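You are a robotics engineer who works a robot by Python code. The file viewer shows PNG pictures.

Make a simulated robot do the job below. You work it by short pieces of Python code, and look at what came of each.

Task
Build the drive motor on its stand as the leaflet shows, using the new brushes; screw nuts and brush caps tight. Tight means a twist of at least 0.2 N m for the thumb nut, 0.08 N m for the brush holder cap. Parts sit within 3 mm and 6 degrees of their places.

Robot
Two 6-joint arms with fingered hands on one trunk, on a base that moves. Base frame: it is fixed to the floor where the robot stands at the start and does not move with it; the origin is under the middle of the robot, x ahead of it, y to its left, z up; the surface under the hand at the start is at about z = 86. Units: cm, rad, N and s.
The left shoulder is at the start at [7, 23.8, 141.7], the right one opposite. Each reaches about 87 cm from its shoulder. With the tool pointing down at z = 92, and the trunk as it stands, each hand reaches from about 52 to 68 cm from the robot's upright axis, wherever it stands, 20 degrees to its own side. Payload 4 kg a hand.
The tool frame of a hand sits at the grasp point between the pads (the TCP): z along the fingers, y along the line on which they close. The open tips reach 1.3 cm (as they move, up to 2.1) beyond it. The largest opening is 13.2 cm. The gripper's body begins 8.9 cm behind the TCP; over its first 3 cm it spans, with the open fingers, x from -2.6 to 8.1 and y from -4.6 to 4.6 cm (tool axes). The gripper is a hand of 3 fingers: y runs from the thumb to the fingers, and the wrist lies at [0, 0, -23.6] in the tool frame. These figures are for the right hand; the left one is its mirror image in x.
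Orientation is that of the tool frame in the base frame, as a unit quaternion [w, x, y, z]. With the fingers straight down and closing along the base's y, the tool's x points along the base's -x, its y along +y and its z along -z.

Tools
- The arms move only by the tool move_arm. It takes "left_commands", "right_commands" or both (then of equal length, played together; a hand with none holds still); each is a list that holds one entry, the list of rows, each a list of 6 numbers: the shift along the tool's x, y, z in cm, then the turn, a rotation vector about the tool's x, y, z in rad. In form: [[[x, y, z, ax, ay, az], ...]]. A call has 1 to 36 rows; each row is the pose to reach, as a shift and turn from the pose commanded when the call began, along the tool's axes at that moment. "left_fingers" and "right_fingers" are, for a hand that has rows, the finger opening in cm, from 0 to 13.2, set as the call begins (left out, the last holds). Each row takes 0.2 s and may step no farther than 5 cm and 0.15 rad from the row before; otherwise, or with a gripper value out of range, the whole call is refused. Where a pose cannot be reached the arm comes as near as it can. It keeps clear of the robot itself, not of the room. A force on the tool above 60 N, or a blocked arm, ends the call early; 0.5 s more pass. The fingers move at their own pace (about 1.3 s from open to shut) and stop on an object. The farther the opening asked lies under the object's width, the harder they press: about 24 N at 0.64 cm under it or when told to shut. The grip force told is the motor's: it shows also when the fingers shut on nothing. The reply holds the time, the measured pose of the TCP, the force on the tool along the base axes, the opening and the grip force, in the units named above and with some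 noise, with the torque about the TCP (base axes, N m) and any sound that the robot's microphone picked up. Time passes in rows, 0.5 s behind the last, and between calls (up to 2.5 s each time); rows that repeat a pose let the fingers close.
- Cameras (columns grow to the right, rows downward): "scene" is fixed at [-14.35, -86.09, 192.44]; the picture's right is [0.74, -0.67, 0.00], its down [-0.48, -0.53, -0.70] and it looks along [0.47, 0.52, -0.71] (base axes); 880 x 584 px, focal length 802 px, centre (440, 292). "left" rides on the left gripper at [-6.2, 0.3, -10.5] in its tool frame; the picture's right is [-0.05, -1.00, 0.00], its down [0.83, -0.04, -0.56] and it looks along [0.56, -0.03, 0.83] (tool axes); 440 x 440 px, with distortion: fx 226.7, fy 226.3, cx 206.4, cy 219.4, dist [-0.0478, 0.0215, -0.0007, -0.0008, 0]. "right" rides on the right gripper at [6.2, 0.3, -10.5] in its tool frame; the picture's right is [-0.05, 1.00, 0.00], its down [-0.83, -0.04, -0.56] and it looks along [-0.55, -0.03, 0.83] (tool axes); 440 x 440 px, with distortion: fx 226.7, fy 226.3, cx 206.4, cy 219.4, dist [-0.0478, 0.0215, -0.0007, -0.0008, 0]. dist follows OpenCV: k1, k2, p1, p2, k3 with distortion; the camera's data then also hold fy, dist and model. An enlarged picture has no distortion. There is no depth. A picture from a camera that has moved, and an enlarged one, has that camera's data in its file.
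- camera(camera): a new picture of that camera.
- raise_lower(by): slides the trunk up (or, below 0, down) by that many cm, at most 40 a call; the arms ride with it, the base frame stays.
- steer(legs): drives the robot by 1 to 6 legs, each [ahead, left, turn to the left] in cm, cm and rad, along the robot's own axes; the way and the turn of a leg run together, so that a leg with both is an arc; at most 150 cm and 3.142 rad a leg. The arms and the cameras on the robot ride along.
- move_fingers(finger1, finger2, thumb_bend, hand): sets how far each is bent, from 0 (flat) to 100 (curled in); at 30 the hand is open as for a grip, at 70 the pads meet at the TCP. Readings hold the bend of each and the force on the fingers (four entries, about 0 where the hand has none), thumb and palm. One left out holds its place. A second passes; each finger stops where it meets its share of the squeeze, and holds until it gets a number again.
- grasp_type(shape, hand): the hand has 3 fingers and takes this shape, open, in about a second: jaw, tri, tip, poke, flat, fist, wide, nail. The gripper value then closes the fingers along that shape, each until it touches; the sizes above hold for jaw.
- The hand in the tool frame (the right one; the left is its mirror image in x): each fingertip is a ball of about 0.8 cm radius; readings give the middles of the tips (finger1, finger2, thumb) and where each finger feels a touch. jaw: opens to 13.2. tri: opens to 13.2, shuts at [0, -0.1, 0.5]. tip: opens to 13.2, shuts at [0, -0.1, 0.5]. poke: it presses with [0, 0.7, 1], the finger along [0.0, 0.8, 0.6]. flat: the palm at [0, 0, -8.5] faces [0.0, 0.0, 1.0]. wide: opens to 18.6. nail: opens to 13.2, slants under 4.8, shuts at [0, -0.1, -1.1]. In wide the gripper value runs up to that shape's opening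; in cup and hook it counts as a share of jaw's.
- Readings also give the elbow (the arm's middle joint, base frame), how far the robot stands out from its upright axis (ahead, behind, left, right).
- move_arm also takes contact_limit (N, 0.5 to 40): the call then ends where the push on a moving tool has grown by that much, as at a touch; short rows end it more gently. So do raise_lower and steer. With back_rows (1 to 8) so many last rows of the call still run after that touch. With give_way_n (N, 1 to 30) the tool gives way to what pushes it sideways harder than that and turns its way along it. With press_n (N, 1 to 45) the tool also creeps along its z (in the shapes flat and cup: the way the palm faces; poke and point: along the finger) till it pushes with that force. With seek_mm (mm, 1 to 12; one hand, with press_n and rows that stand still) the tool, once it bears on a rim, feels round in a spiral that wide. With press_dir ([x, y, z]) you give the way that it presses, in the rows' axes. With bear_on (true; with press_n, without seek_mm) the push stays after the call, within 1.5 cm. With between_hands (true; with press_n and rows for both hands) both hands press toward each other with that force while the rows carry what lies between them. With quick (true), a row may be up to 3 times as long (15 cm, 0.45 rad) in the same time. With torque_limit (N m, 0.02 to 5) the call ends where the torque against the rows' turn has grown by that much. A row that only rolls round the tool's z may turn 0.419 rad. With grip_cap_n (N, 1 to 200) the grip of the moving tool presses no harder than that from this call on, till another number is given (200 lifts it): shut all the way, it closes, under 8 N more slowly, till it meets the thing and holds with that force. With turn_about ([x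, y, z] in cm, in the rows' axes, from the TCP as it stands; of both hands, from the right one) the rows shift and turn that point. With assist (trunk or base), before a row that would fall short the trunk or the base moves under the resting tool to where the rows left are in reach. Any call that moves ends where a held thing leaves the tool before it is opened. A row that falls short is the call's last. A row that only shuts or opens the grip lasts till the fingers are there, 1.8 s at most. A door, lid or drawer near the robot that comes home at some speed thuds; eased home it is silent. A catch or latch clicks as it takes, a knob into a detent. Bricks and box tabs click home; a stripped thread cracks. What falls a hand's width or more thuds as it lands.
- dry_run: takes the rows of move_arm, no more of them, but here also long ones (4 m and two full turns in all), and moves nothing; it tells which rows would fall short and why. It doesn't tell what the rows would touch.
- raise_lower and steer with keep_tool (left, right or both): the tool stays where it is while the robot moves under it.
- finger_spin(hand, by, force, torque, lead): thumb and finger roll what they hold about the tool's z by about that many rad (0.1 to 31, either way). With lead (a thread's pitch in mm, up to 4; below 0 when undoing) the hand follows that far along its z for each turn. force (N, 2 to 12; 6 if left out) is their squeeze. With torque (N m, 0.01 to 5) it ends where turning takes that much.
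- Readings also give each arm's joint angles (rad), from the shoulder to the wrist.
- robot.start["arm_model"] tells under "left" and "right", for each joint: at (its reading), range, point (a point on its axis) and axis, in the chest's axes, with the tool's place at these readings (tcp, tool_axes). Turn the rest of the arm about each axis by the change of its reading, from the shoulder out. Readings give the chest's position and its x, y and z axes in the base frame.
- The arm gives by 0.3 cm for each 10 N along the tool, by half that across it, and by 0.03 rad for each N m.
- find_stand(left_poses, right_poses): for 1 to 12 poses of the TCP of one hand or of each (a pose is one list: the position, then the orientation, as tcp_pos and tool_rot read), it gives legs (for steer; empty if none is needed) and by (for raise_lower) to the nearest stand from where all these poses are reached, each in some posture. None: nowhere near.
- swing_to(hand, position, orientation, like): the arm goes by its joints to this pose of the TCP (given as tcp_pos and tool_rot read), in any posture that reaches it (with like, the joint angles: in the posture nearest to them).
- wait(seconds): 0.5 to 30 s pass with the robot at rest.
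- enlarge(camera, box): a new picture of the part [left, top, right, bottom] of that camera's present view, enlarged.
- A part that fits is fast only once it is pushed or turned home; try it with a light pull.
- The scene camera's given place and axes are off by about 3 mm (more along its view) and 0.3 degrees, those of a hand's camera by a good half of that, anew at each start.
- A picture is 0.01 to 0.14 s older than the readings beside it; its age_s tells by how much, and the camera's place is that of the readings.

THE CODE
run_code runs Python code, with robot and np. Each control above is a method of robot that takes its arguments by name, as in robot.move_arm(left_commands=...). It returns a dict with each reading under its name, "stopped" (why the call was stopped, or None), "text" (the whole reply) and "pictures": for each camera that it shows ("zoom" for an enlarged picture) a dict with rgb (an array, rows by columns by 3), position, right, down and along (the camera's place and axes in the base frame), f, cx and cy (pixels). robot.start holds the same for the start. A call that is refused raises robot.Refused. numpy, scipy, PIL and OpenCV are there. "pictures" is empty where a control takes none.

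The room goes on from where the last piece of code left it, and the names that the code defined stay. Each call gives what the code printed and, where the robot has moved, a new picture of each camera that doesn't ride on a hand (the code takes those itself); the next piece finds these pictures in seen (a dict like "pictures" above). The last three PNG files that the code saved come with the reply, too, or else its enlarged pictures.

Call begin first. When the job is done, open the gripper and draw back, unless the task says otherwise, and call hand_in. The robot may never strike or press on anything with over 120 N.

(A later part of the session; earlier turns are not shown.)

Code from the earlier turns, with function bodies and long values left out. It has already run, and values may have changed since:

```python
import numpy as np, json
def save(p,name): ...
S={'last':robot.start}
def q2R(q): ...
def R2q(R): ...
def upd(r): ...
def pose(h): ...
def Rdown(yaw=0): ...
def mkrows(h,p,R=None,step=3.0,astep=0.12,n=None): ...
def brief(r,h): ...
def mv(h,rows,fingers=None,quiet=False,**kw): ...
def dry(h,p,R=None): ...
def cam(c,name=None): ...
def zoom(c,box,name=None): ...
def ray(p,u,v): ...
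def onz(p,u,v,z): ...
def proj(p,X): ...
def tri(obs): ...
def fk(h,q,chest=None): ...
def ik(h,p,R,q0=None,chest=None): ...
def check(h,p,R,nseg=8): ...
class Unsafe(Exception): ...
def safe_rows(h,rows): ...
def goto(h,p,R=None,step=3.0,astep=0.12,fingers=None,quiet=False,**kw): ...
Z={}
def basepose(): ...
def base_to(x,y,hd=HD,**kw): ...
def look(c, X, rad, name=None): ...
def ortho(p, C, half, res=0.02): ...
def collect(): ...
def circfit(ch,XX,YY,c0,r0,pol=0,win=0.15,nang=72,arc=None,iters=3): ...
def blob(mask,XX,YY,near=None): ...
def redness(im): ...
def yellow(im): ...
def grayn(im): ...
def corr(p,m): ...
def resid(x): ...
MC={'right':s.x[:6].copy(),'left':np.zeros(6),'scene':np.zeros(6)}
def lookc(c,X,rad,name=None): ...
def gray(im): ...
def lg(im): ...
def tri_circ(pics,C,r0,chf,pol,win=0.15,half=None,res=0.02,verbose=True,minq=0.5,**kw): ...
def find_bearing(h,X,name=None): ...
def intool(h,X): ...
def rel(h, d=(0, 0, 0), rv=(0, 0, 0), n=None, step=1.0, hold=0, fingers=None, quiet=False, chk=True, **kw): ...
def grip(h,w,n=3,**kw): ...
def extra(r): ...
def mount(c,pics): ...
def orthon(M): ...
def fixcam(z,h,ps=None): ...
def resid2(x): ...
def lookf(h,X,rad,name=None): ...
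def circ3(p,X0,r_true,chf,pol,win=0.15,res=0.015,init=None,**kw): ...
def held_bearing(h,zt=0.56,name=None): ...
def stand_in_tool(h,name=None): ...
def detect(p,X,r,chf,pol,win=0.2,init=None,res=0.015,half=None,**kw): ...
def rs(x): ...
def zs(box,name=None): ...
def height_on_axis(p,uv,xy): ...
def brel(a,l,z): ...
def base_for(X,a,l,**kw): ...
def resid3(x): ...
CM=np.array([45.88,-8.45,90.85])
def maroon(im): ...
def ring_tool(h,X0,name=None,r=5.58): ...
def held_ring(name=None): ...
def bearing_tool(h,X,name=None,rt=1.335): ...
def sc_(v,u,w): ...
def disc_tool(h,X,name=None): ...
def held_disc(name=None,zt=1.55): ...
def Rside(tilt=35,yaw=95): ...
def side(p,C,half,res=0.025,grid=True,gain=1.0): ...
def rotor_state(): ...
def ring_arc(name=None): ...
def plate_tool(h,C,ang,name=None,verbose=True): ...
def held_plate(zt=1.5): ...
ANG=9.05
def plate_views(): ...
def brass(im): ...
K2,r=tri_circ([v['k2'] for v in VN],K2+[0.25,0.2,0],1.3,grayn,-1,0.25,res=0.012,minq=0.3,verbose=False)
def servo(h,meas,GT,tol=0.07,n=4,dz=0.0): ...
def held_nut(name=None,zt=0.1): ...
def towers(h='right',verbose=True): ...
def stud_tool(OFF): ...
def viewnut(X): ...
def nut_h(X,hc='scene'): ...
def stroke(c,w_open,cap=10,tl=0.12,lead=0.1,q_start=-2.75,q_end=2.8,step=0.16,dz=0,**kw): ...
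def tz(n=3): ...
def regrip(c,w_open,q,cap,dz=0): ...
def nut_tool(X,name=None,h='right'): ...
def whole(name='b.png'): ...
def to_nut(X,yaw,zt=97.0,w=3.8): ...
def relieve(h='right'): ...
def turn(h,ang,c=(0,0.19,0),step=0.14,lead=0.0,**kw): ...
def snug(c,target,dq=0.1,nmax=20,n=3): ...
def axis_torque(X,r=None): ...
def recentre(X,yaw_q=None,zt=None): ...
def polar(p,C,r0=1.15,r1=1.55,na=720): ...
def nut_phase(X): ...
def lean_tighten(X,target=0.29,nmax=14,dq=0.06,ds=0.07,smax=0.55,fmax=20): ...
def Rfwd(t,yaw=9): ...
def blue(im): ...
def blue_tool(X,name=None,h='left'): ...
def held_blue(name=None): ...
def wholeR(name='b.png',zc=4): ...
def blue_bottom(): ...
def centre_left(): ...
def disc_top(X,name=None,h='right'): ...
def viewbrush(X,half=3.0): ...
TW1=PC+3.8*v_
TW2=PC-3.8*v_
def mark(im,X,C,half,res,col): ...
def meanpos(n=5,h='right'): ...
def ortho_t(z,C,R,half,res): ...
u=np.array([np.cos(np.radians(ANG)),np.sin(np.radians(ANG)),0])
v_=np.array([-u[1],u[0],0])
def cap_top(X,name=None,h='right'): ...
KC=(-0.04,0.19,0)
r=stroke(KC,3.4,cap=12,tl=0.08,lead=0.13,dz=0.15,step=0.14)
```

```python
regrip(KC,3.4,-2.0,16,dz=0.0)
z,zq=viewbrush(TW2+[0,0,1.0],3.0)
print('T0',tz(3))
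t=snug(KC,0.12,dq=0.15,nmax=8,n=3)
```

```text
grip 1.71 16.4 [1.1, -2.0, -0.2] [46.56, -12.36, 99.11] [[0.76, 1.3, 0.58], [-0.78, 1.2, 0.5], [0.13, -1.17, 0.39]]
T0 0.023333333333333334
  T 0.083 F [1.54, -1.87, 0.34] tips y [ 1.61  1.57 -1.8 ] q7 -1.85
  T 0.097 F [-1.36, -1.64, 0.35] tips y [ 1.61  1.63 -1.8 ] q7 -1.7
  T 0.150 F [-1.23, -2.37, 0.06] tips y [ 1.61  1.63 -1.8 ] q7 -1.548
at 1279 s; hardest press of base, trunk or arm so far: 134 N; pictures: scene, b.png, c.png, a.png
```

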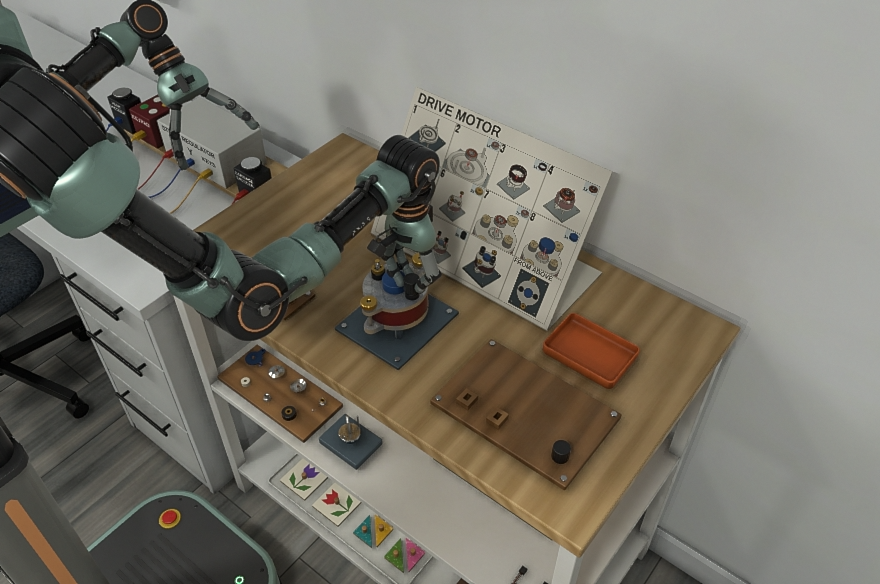

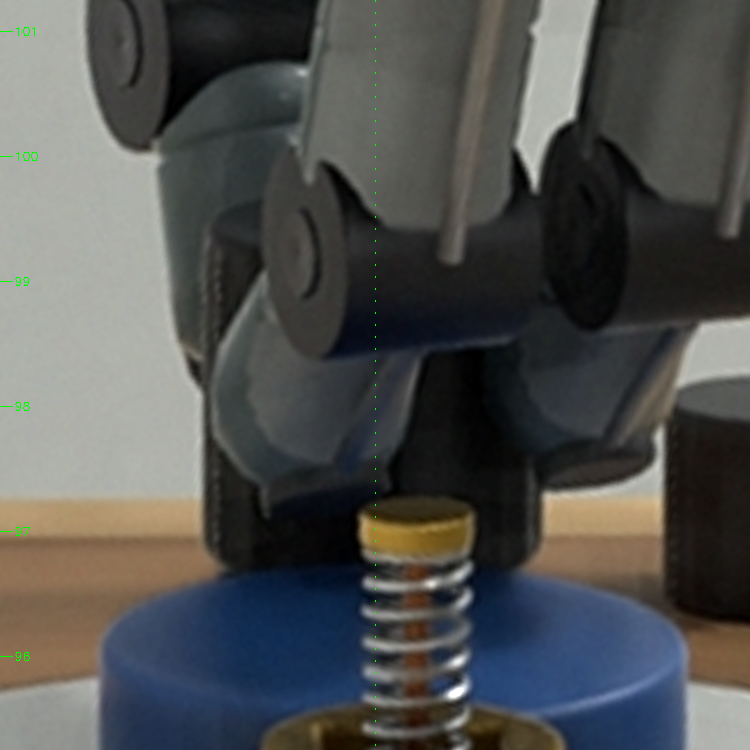

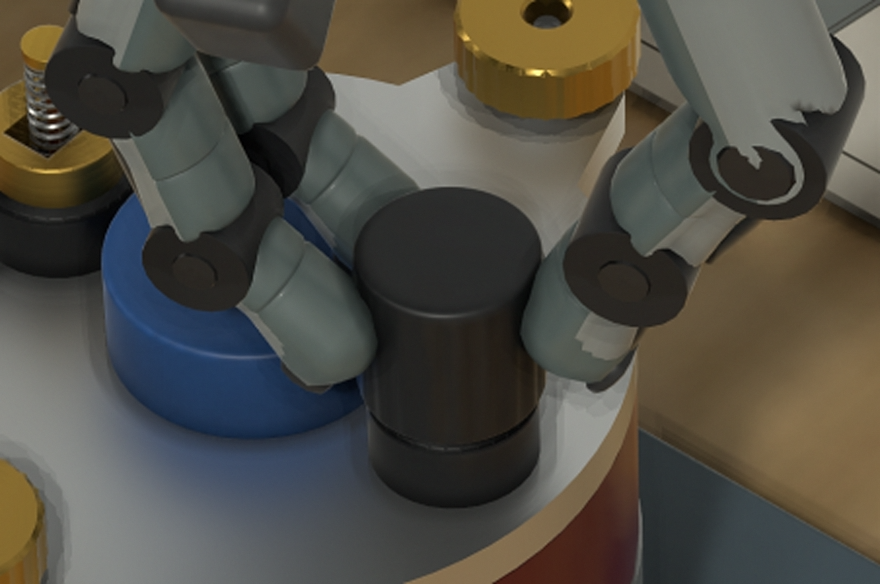

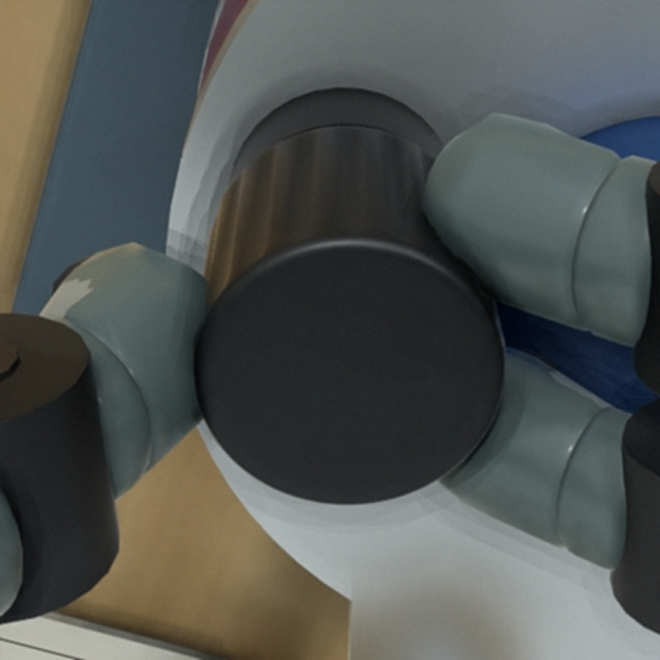

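```python
t1=tz(12); print('held',t1,S['last']['right_mean force'])
print(S['last']['text'][-600:])
grip('right',3.6,3)
t0=tz(12); print('free',t0)
z,zq=viewbrush(TW2+[0,0,1.0],3.0)
```

```text
held 0.15166666666666664 [-1.11, -2.43, 0.1]
1, 0.0, 15.8, 0.1]
right_fingertips: [[1.2, 1.61, 0.48], [-1.19, 1.63, 0.45], [-0.06, -1.8, 0.34]]
right_touch: [[0.86, 1.14, 0.46], [-0.83, 1.19, 0.48], [-0.12, -1.19, 0.4]]
right_joint angles: [0.347, 0.185, 0.0, 1.403, 0.175, -1.749, -1.548]
right_elbow: [14.63, -16.01, 120.03]
trunk travel left (down, up): [-93.2, 0.8]
robot x, y, heading: [-10.53, 10.23, 0.156]
stands out: [60.7, 26.4, 34.6, 37.5]
chest position: [-9.86, 9.92, 148.72]
chest axes: [[0.9867, 0.1625, -0.0026], [-0.1625, 0.9867, 0.0007], [0.0026, -0.0002, 1.0]]
hardest press of base, trunk or arm so far: 134 N
stops so far: 1
right t 1286.8 pos [46.54, -12.3, 99.0] rot [0.001, -0.052, 0.999, -0.001] F [0.0, -0.1, 0.5] T [0.01, -0.01, -0.02] w 3.53 g 0.1 stopped None
   tips [[1.22, 2.59, 0.51], [-1.17, 2.56, 0.45], [0.04, -2.76, 0.43]] ff [0.0, 0.0, 0.1, 0.1, 0.1, 0.0]
free -0.0025000000000000005
at 1293 s; hardest press of base, trunk or arm so far: 134 N; pictures: scene, b.png, c.png, a.png
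```

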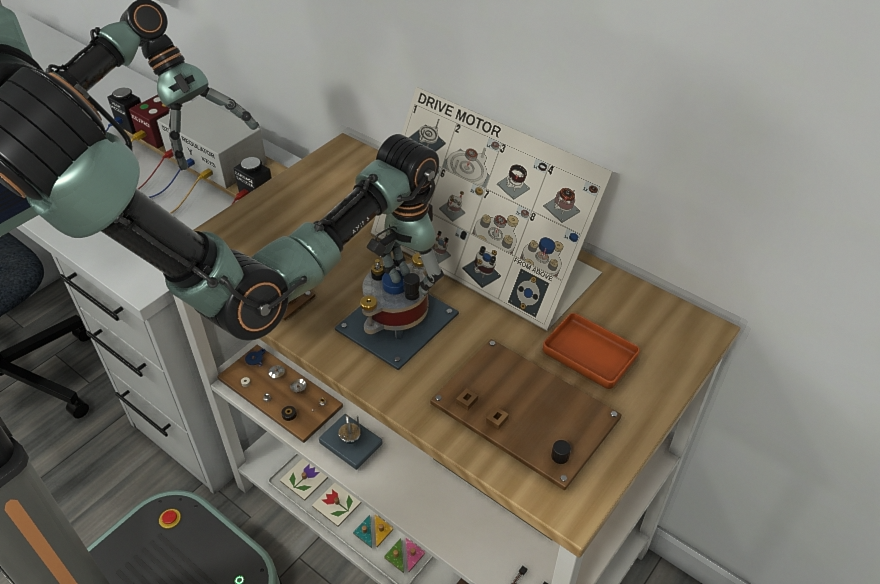

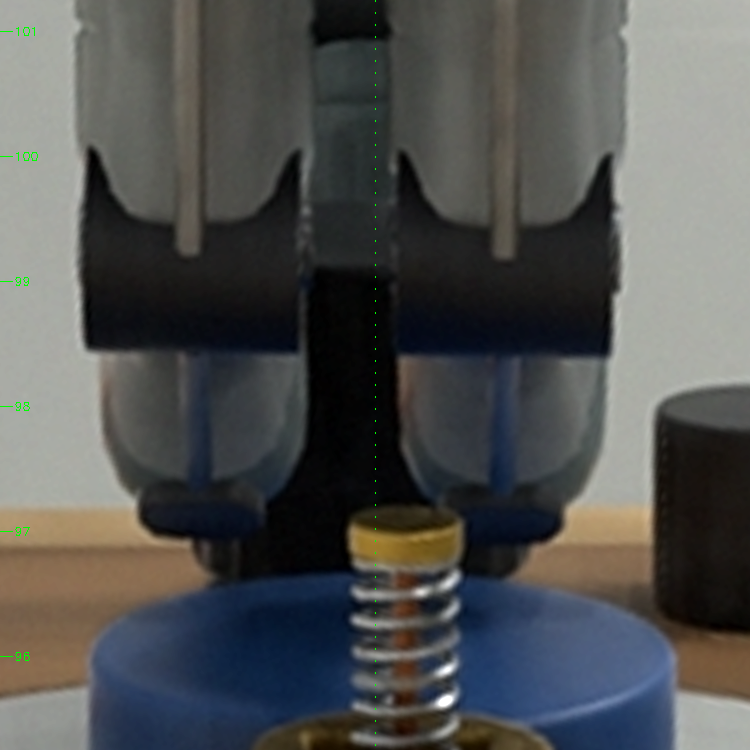

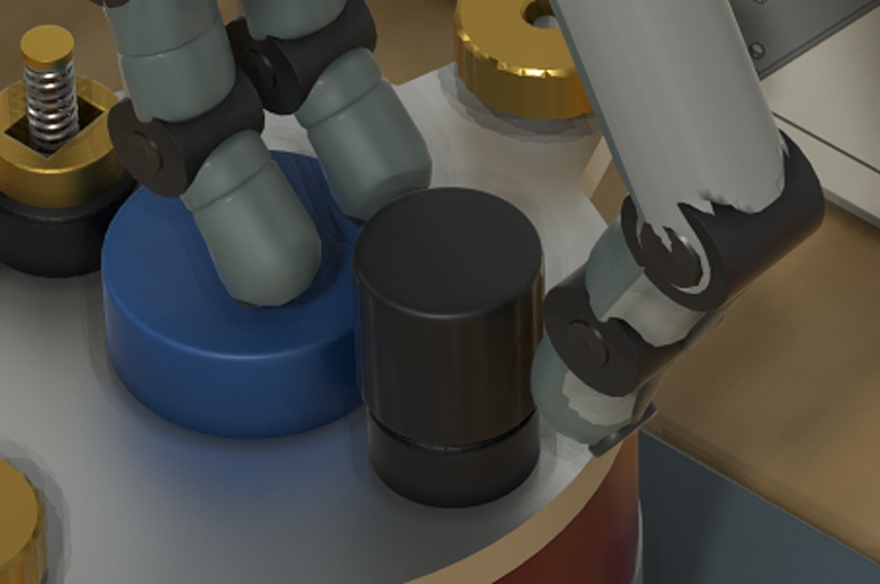

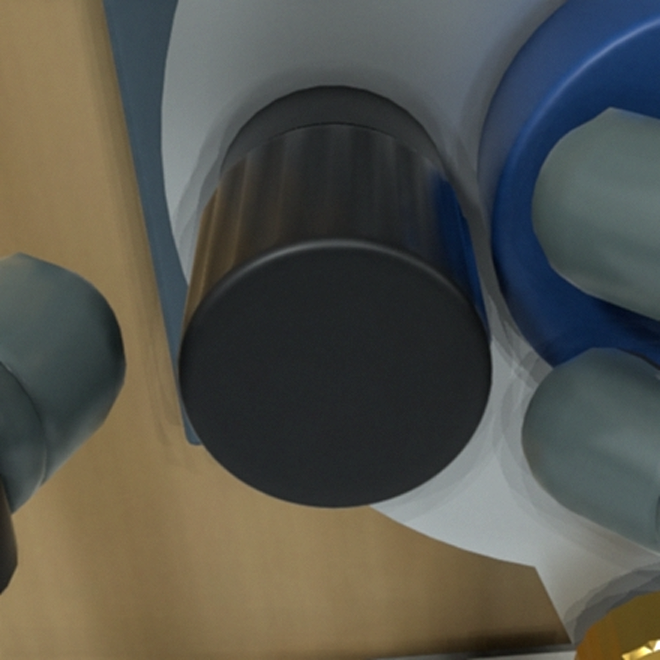

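```python
rel('right',[0,0,6.5],step=1.0)
p,R=pose('right'); goto('right',p,Rdown(ANG))
base_for([47,-47,0],51,-29)
R0=Rdown(ANG); GT=np.array([0,0.19,0])
goto('right',np.r_[K2[:2],93.5]-R0@GT,R0,fingers=4.2)
a,b=servo('right',lambda:cap_top(K2),GT,tol=0.15)
rel('right',[0,0,89.55-pose('right')[0][2]],step=0.5,contact_limit=3)
a,b=servo('right',lambda:cap_top(K2),GT,tol=0.07)
z,zq=viewbrush(K2+[0,0,-1],3.0)
print(pose('right')[0])
```

```text
right t 1294.9 pos [46.53, -12.33, 105.77] rot [0.002, -0.052, 0.999, -0.001] F [-1.5, -0.3, -0.5] T [0.0, -0.01, 0.04] w 3.53 g 0.0 stopped None
right t 1295.3 pos [46.49, -12.35, 105.75] rot [-0.002, -0.077, 0.997, 0.001] F [0.2, -0.7, 0.2] T [0.0, 0.01, -0.05] w 3.53 g 0.1 stopped None
base [ -8.2  -26.15   0.16] [-8.48, -26.13, 0.157] stopped None L [40.67, -2.23, 106.11] R [48.07, -48.64, 105.56]
right t 1300.2 pos [45.96, -47.76, 93.41] rot [0.002, -0.082, 0.997, 0.0] F [0.3, 0.2, -0.8] T [0.0, 0.01, 0.01] w 4.12 g 0.1 stopped None
cap top [ 45.657 -47.565  89.701] [0.282 0.243 3.708] r 1.324 q 0.99
cap top [ 45.642 -47.506  89.701] [0.09  0.142 3.659] r 1.320 q 1.00
right t 1303.3 pos [45.71, -47.62, 89.78] rot [0.002, -0.082, 0.997, 0.0] F [1.0, -0.2, 0.7] T [-0.01, 0.01, 0.0] w 4.12 g 0.0 stopped None
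cap top [ 45.688 -47.527  89.701] [0.007 0.095 0.079] r 1.323 q 0.97
cap top [ 45.699 -47.523  89.701] [-0.032  0.083  0.05 ] r 1.325 q 1.00
cap top [ 45.712 -47.535  89.701] [-0.032  0.121  0.04 ] r 1.326 q 0.94
cap top [ 45.678 -47.563  89.701] [0.021 0.193 0.02 ] r 1.325 q 0.96
[ 45.73 -47.75  89.72]
at 1304 s; hardest press of base, trunk or arm so far: 134 N; pictures: scene, b.png, c.png, a.png
```

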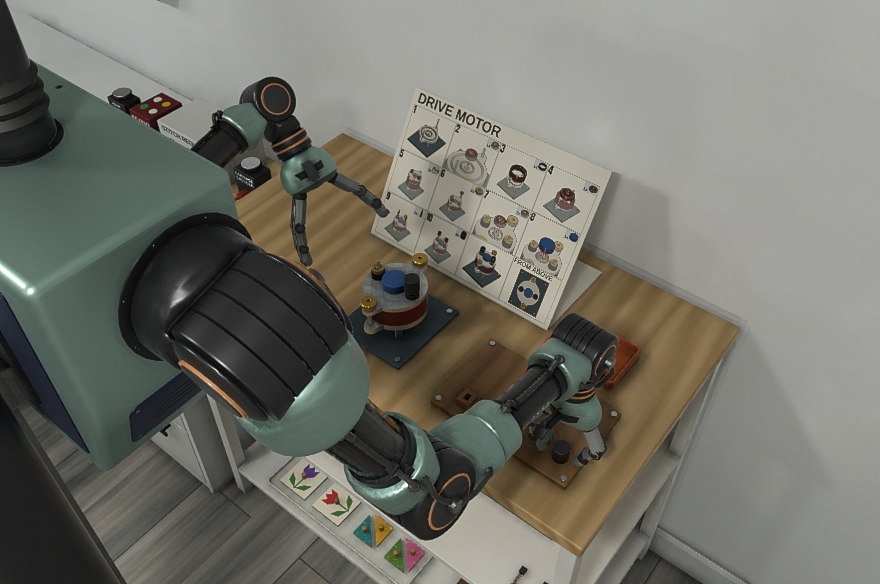

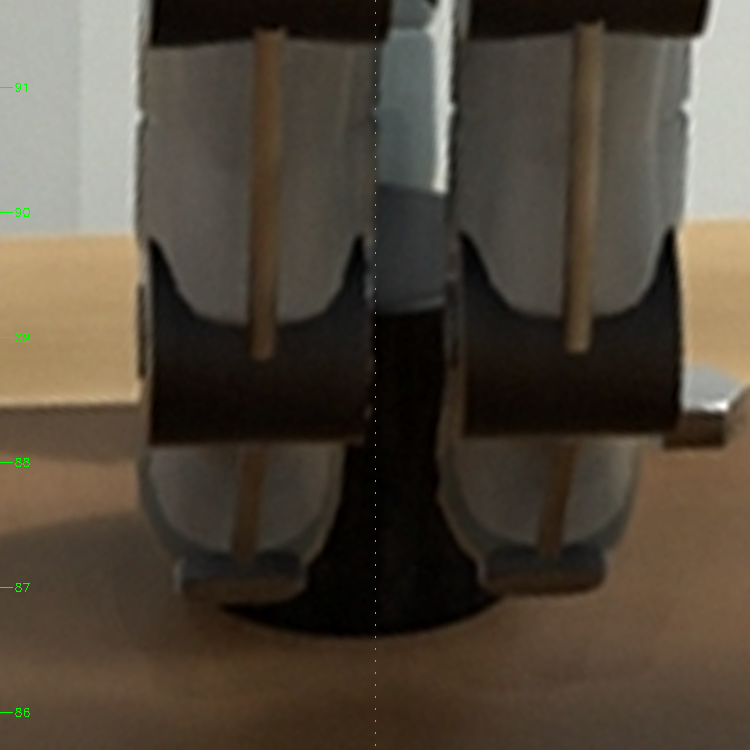

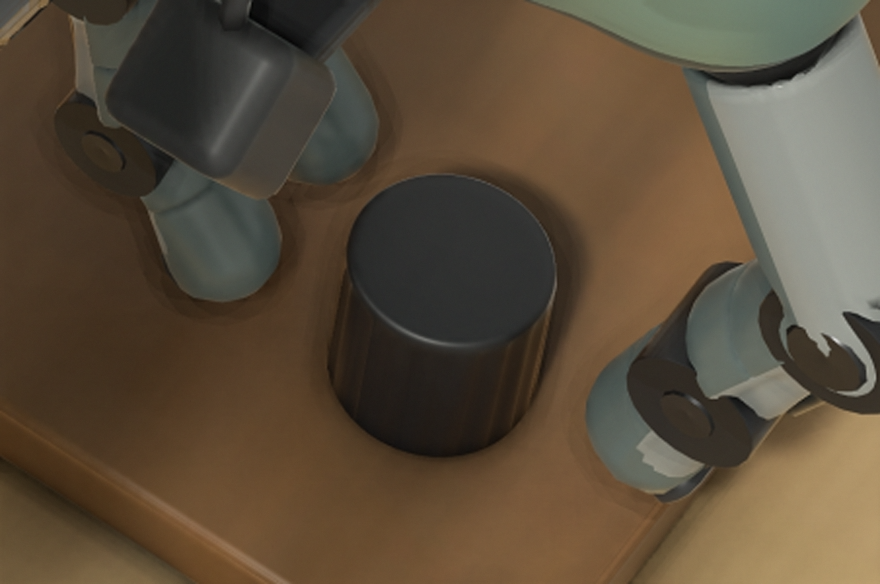

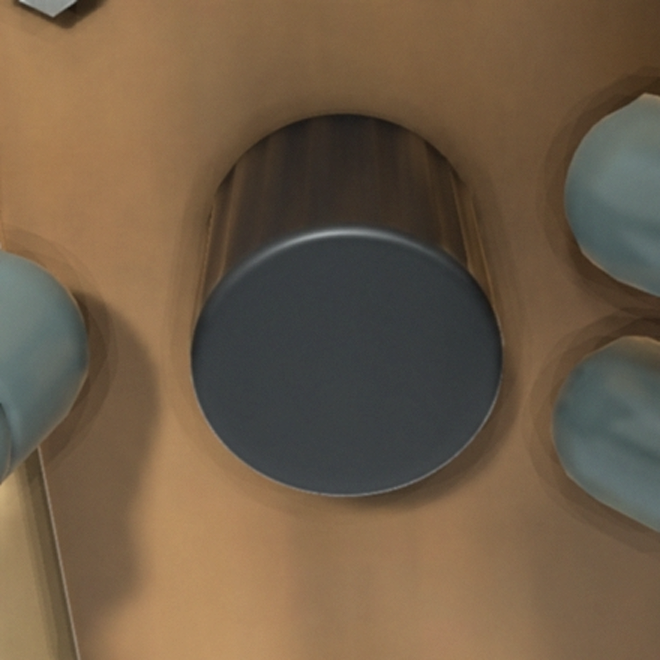

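```python
rel('right',[0,0,-0.3],step=0.15)
a,b=cap_top(K2)
r=grip('right',0,5,grip_cap_n=8); print(r.get('right_touch'))
a,b=cap_top(K2); ztop=a[2]
r=rel('right',[0,0,3],step=0.3)
r=rel('right',[0,0,6],step=0.7)
print(r.get('right_touch'),r['right_fingertips'],r['right_finger forces'])
p,R=pose('right')
a,b=cap_top(p+R@np.array([0,0.19,ztop]))
goto('right',p,Rdown(ANG-90),astep=0.12)
p,R=pose('right')
z,zq=viewbrush(p+[0,0,-0.5],3.0)
```

```text
right t 1305.2 pos [45.67, -47.78, 89.4] rot [0.001, -0.082, 0.997, 0.001] F [0.1, 0.3, 0.1] T [-0.02, 0.0, 0.02] w 4.12 g 0.1 stopped None
cap top [ 45.65  -47.573  89.701] [-0.014  0.208 -0.3  ] r 1.317 q 0.99
right t 1307.4 pos [45.7, -47.77, 89.42] rot [0.002, -0.082, 0.997, 0.001] F [-0.1, -0.2, -0.7] T [-0.01, -0.02, 0.01] w 1.97 g 8.5 stopped None
   tips [[1.18, 1.58, 0.51], [-1.21, 1.66, 0.51], [-0.02, -1.93, 0.35]] ff [3.5, 4.1, 0.0, 0.0, 7.2, 0.0]
[[0.64, 1.21, 0.54], [-0.96, 1.12, 0.48], [-0.03, -1.26, 0.44]]
cap top [ 45.686 -47.672  89.701] [-0.003  0.099 -0.28 ] r 1.320 q 0.80
right t 1309.9 pos [45.79, -47.73, 92.44] rot [0.002, -0.082, 0.997, 0.0] F [0.0, -0.6, -0.3] T [0.01, 0.0, 0.02] w 1.97 g 8.2 stopped None
right t 1312.1 pos [45.69, -47.66, 98.18] rot [0.002, -0.082, 0.997, 0.001] F [0.6, -0.8, -0.4] T [0.03, -0.01, 0.01] w 1.97 g 7.6 stopped None
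[[0.62, 1.33, 0.47], [-0.96, 1.2, 0.53], [-0.02, -1.16, 0.39]] [[1.18, 1.58, 0.51], [-1.21, 1.66, 0.51], [-0.02, -1.93, 0.35]] [3.6, 4.2, 0.0, 0.1, 7.1, 0.0]
cap top [ 45.668 -47.546  98.461] [ 0.002  0.117 -0.281] r 1.330 q 0.76
right t 1315.3 pos [45.78, -47.7, 98.52] rot [-0.001, 0.65, 0.76, -0.002] F [0.1, -0.3, -0.6] T [0.02, 0.0, 0.0] w 1.97 g 7.9 stopped None
at 1315 s; hardest press of base, trunk or arm so far: 134 N; pictures: scene, b.png, c.png, a.png
```

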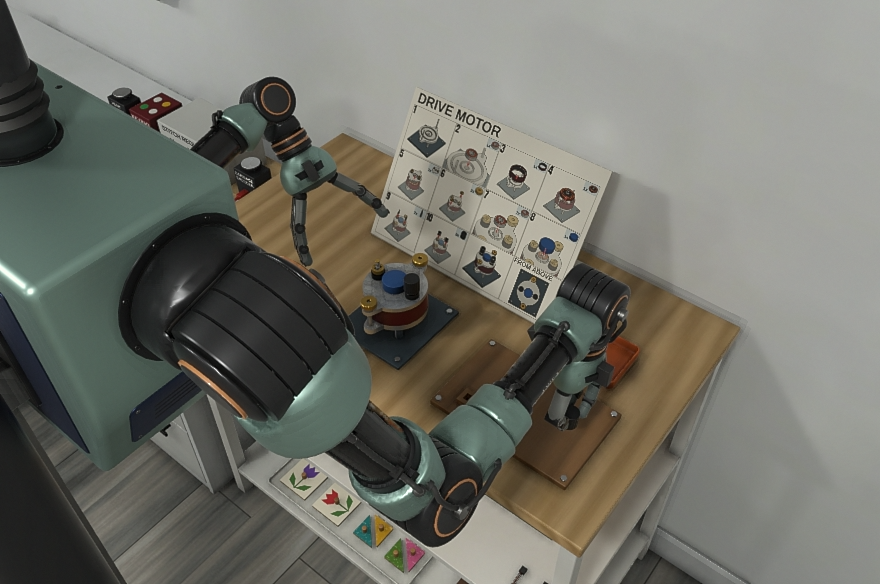

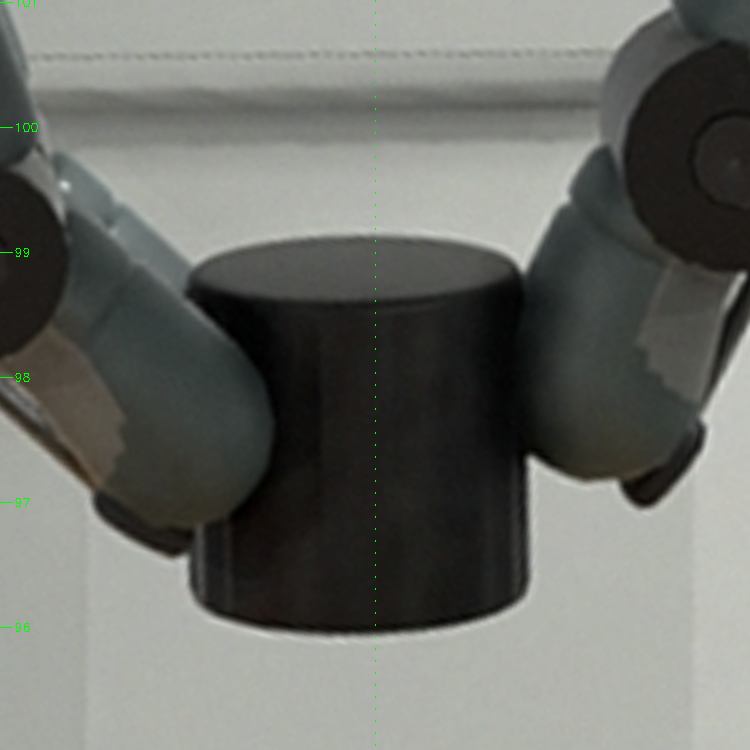

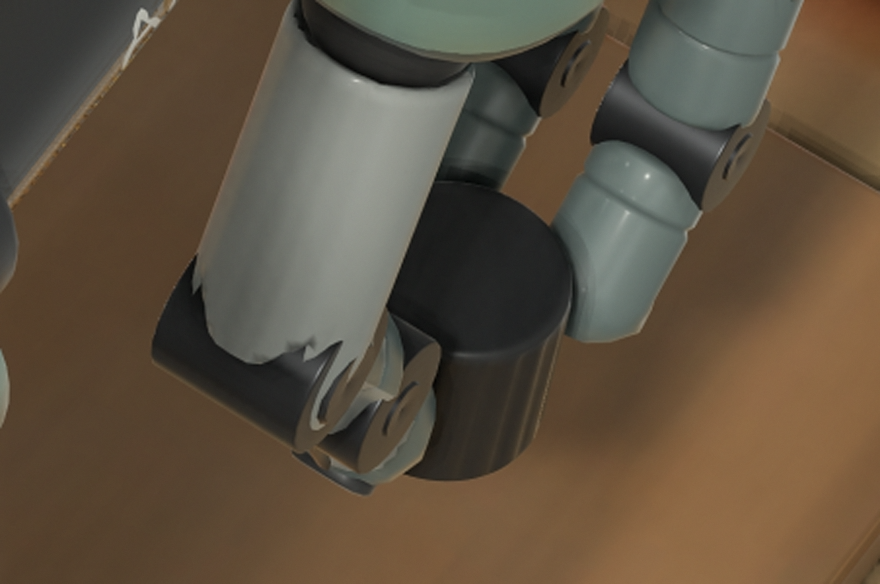

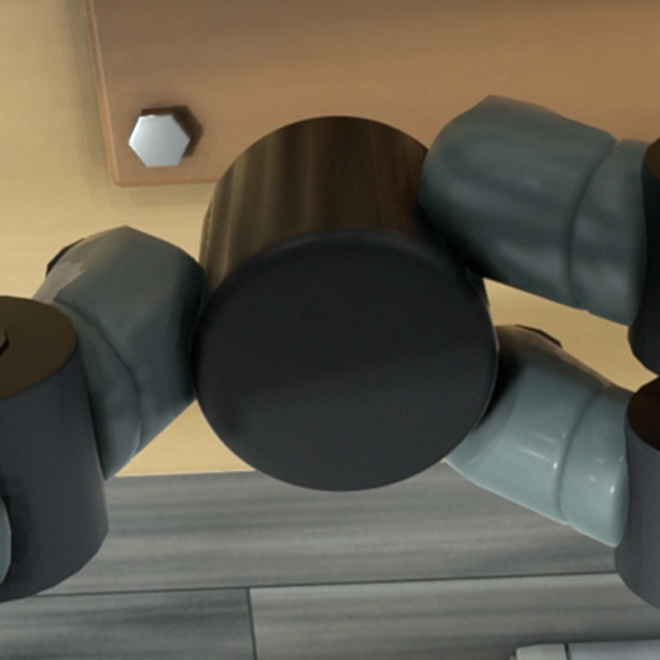

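```python
p,R=pose('right')
goto('right',[p[0],p[1],105],Rdown(ANG),astep=0.12)
base_for(CM,52,-27)
KB=np.array([0.0,0.11,2.3])
R0=Rdown(ANG)
print(pose('right')[0])
r=goto('right',TW1+[0,0,5.3]-R0@KB,R0,step=1.0)
r=rel('right',[0,0,-3.0],step=0.4)
z,zq=viewbrush(TW1+[0,0,1.0],3.0)
```

```text
right t 1318.5 pos [45.74, -47.76, 104.91] rot [0.0, -0.076, 0.997, -0.002] F [0.0, -1.1, 0.8] T [-0.02, 0.04, 0.06] w 1.97 g 8.1 stopped None
base [-9.6    9.13   0.156] [-10.12, 9.06, 0.152] stopped None L [39.51, 32.88, 105.98] R [44.3, -12.79, 104.83]
[ 44.3  -12.79 104.83]
right t 1323.8 pos [44.95, -4.67, 104.93] rot [0.0, -0.078, 0.997, -0.002] F [-0.6, 0.5, -0.4] T [-0.04, 0.0, -0.02] w 1.97 g 7.9 stopped None
right t 1326.0 pos [45.22, -4.53, 101.94] rot [-0.001, -0.078, 0.997, -0.002] F [-0.1, 0.5, -0.4] T [-0.02, -0.01, -0.02] w 1.97 g 8.2 stopped None
at 1326 s; hardest press of base, trunk or arm so far: 134 N; pictures: scene, b.png, c.png, a.png
```

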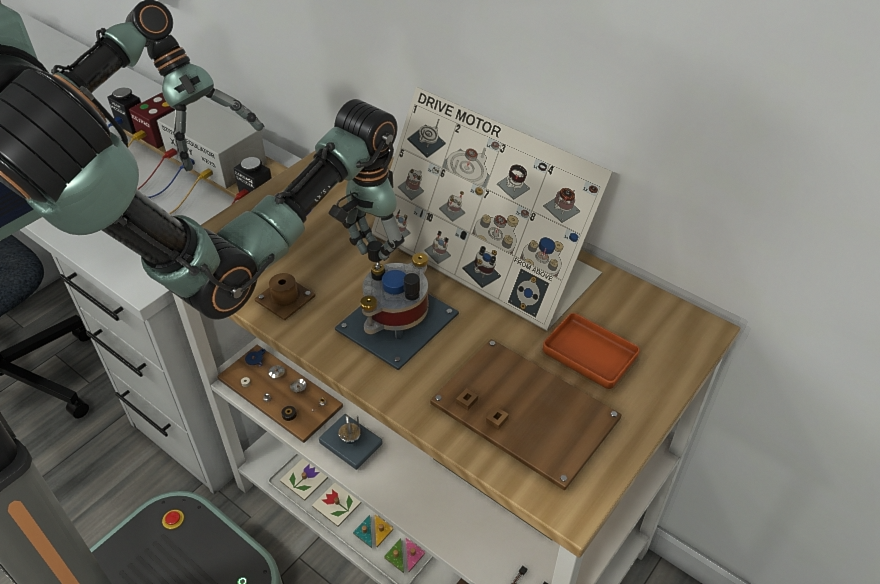

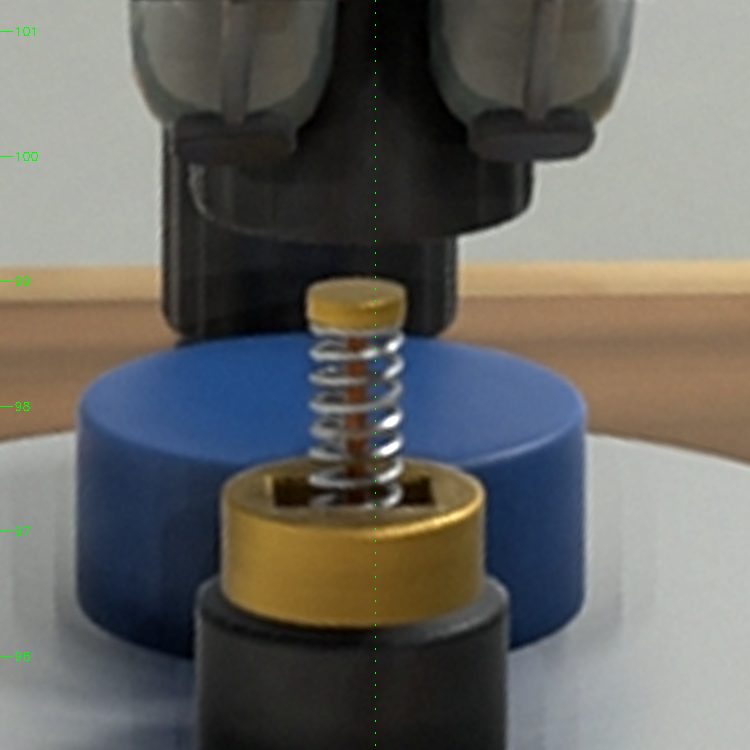

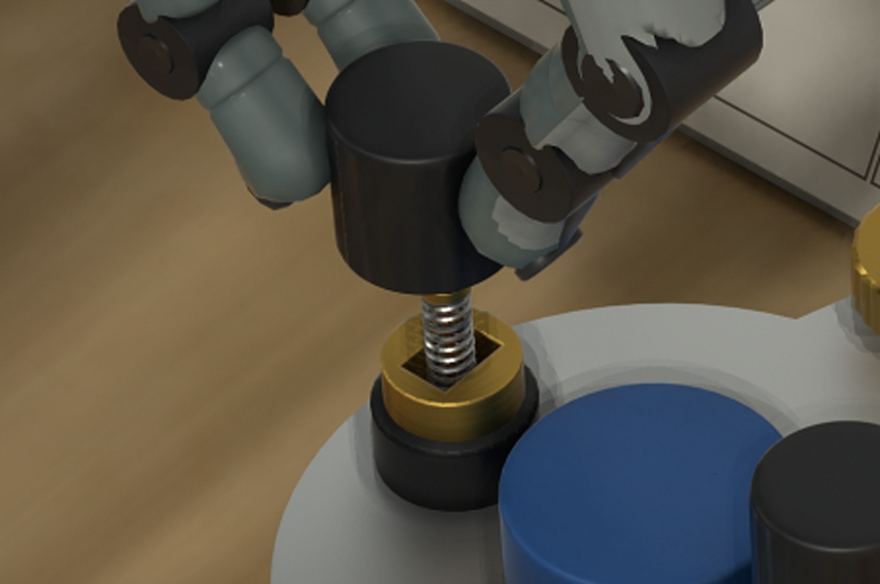

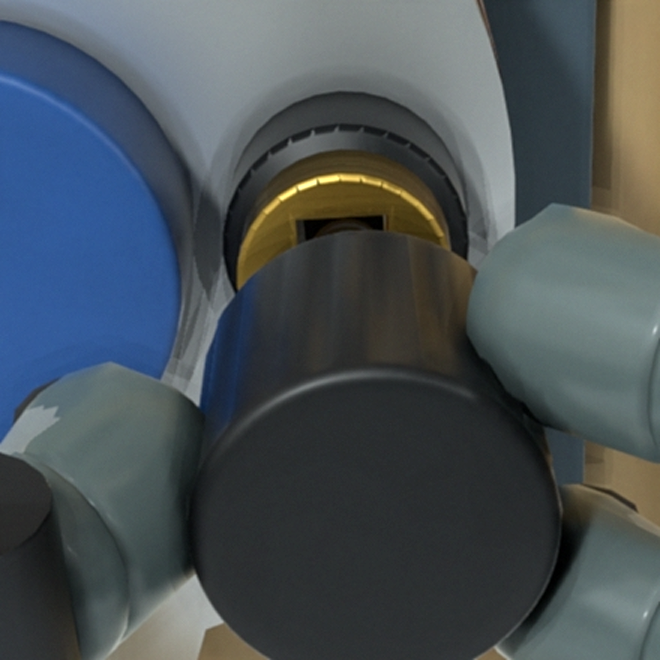

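```python
r=rel('right',0.05*u-0.19*v_+[0,0,-0.2],n=2)
r=rel('right',[0,0,-1.7],step=0.15,contact_limit=2)
z,zq=viewbrush(TW1+[0,0,1.0],3.0)
# expected picture column of the cap's top if it were concentric (scene zoom)
uv=proj(corr(Z['full'],MC['scene']),TW1+[0,0,1.0]); zz=zs([uv[0]-25,uv[1]-25,uv[0]+25,uv[1]+25])
print(proj(zz,TW1),proj(zz,np.r_[TW1[:2],pose('right')[0][2]+0.28]))
```

```text
right t 1326.7 pos [45.22, -4.83, 101.69] rot [0.0, -0.078, 0.997, -0.002] F [0.4, -0.3, 1.6] T [-0.01, -0.02, -0.01] w 1.97 g 8.0 stopped None
right t 1329.6 pos [45.04, -4.7, 99.91] rot [-0.001, -0.078, 0.997, -0.002] F [0.5, -0.3, -0.2] T [0.0, 0.0, 0.0] w 1.97 g 8.4 stopped None
[448.589 352.795] [437.734 205.69 ]
at 1330 s; hardest press of base, trunk or arm so far: 134 N; pictures: scene, b.png, c.png, a.png
```

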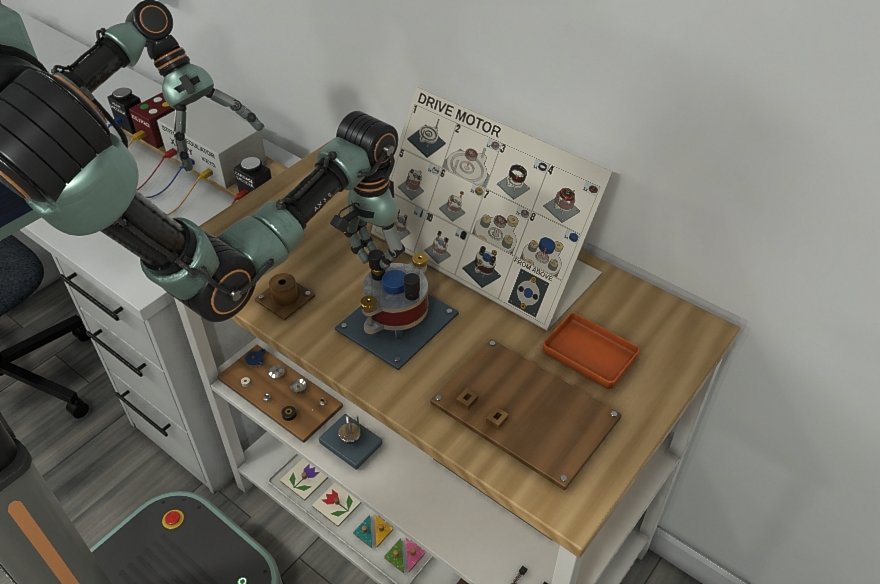

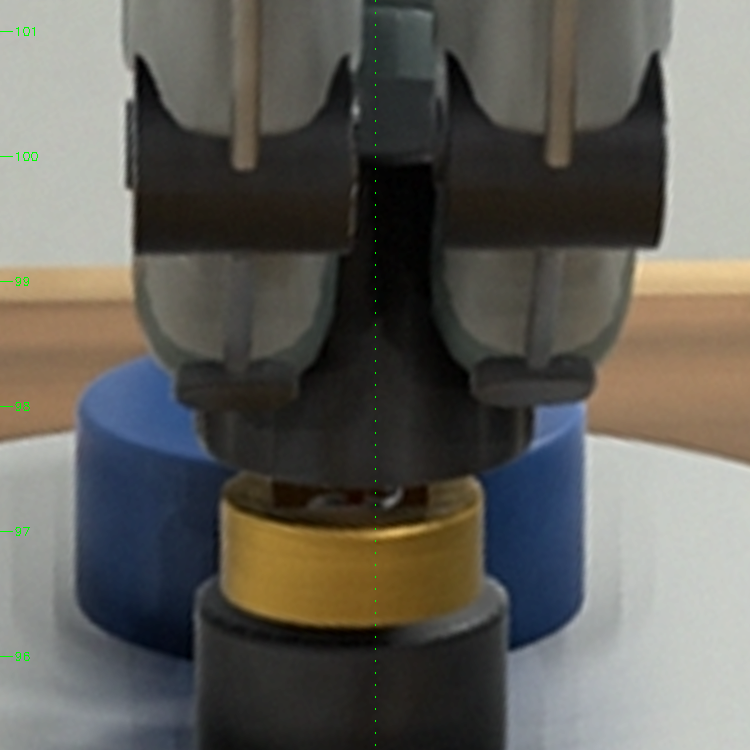

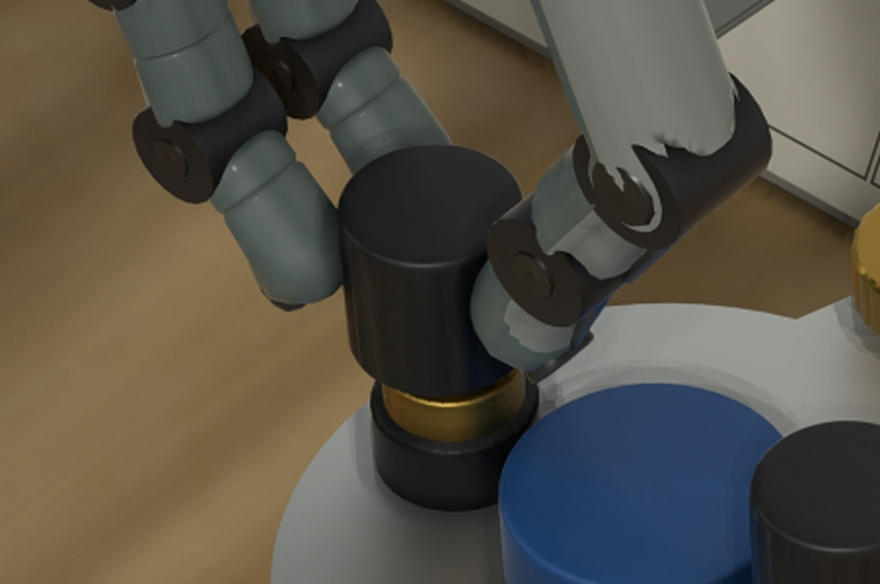

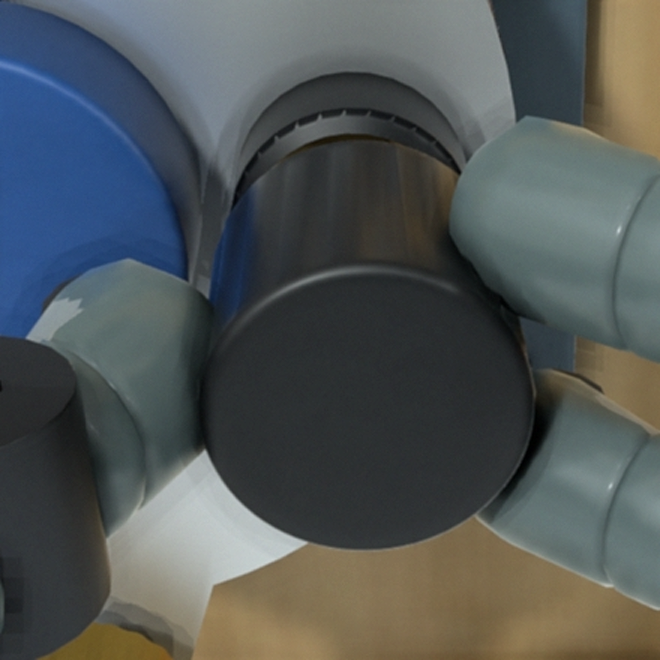

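```python
r=rel('right',0.07*u-0.11*v_+[0,0,-0.05],n=2)
z,zq=viewbrush(TW1+[0,0,1.0],3.0)
```

```text
right t 1330.3 pos [45.08, -4.81, 99.89] rot [0.0, -0.078, 0.997, -0.002] F [0.1, -0.9, -0.3] T [0.01, 0.03, 0.0] w 1.97 g 8.1 stopped None
at 1330 s; hardest press of base, trunk or arm so far: 134 N; pictures: scene, b.png, c.png, a.png
```

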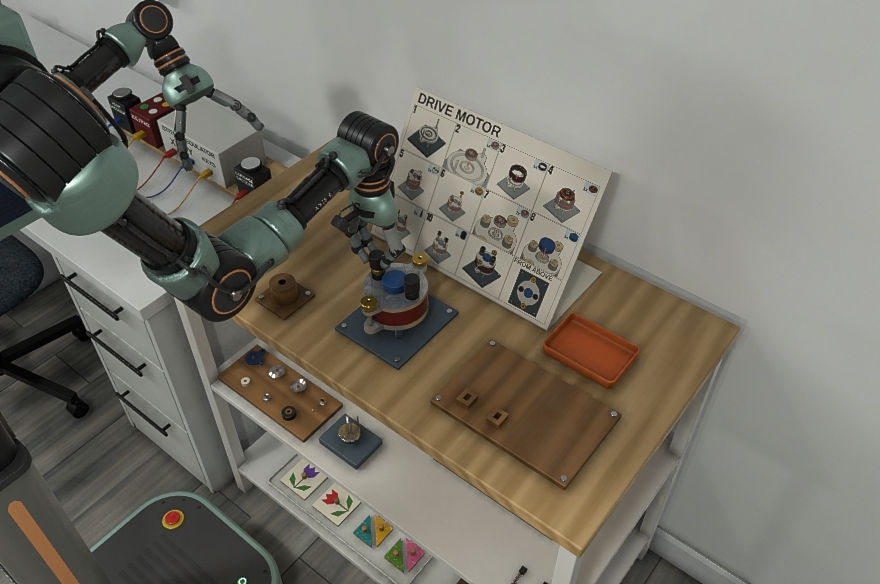

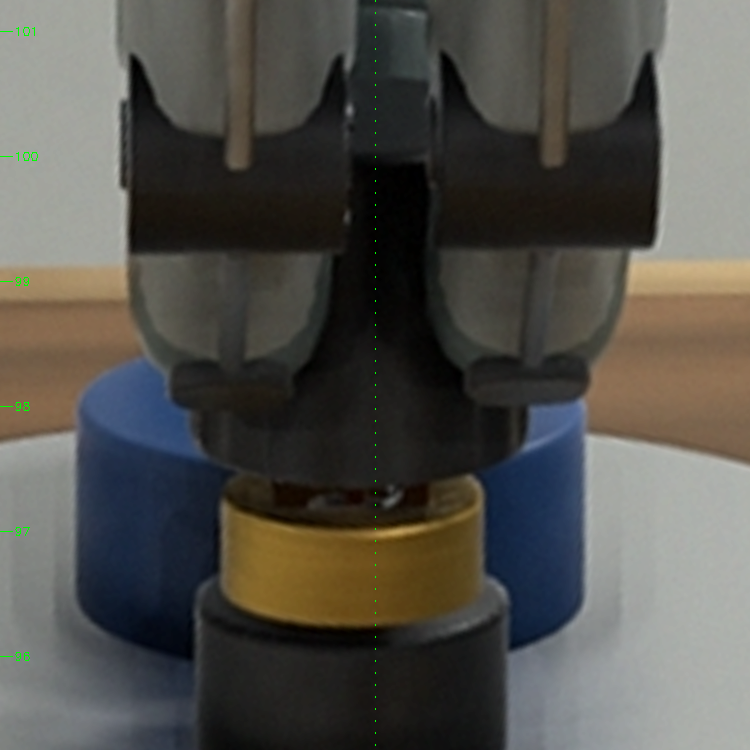

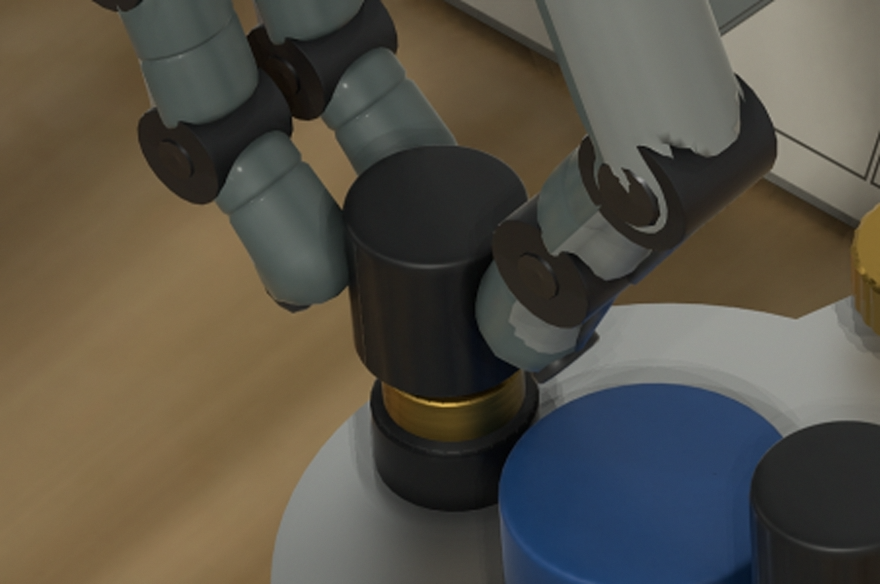

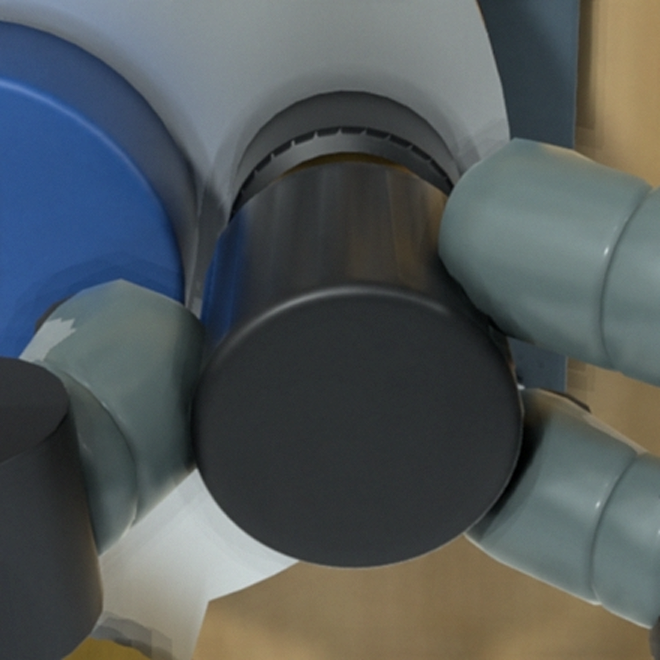

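```python
p,R=pose('right')
d1=R.T@(0.04*u-0.06*v_+[0,0,-0.05]); dn=R.T@np.array([0,0,-1.0])
rows=[[float(x) for x in np.r_[d1+dn*0.06*i,0,0,0]] for i in range(0,18)]
r=mv('right',rows,contact_limit=2.5)
print(r.get('right_touch'),r['right_fingertips'],r['right_finger forces'])
z,zq=viewbrush(TW1+[0,0,1.0],3.0)
```

```text
right t 1333.3 pos [45.18, -4.88, 99.51] rot [-0.001, -0.078, 0.997, -0.001] F [0.4, 0.2, 0.4] T [0.0, 0.01, -0.01] w 1.98 g 8.7 stopped stopped in row 13 (right hand): the force on the tool changed by as much as was asked; the commanded pose now lies on the row's line, as far along as the tool got
   | stopped in row 13 (right hand): the force on the tool changed by as much as was asked; the commanded pose now lies on the row's line, as far along as the tool got
[[0.74, 1.25, 0.49], [-0.9, 1.1, 0.55], [0.02, -1.32, 0.43]] [[1.18, 1.58, 0.51], [-1.19, 1.61, 0.5], [-0.02, -1.93, 0.35]] [3.8, 5.4, 0.0, 0.0, 7.8, 0.1]
at 1333 s; hardest press of base, trunk or arm so far: 134 N; pictures: scene, b.png, c.png, a.png
```

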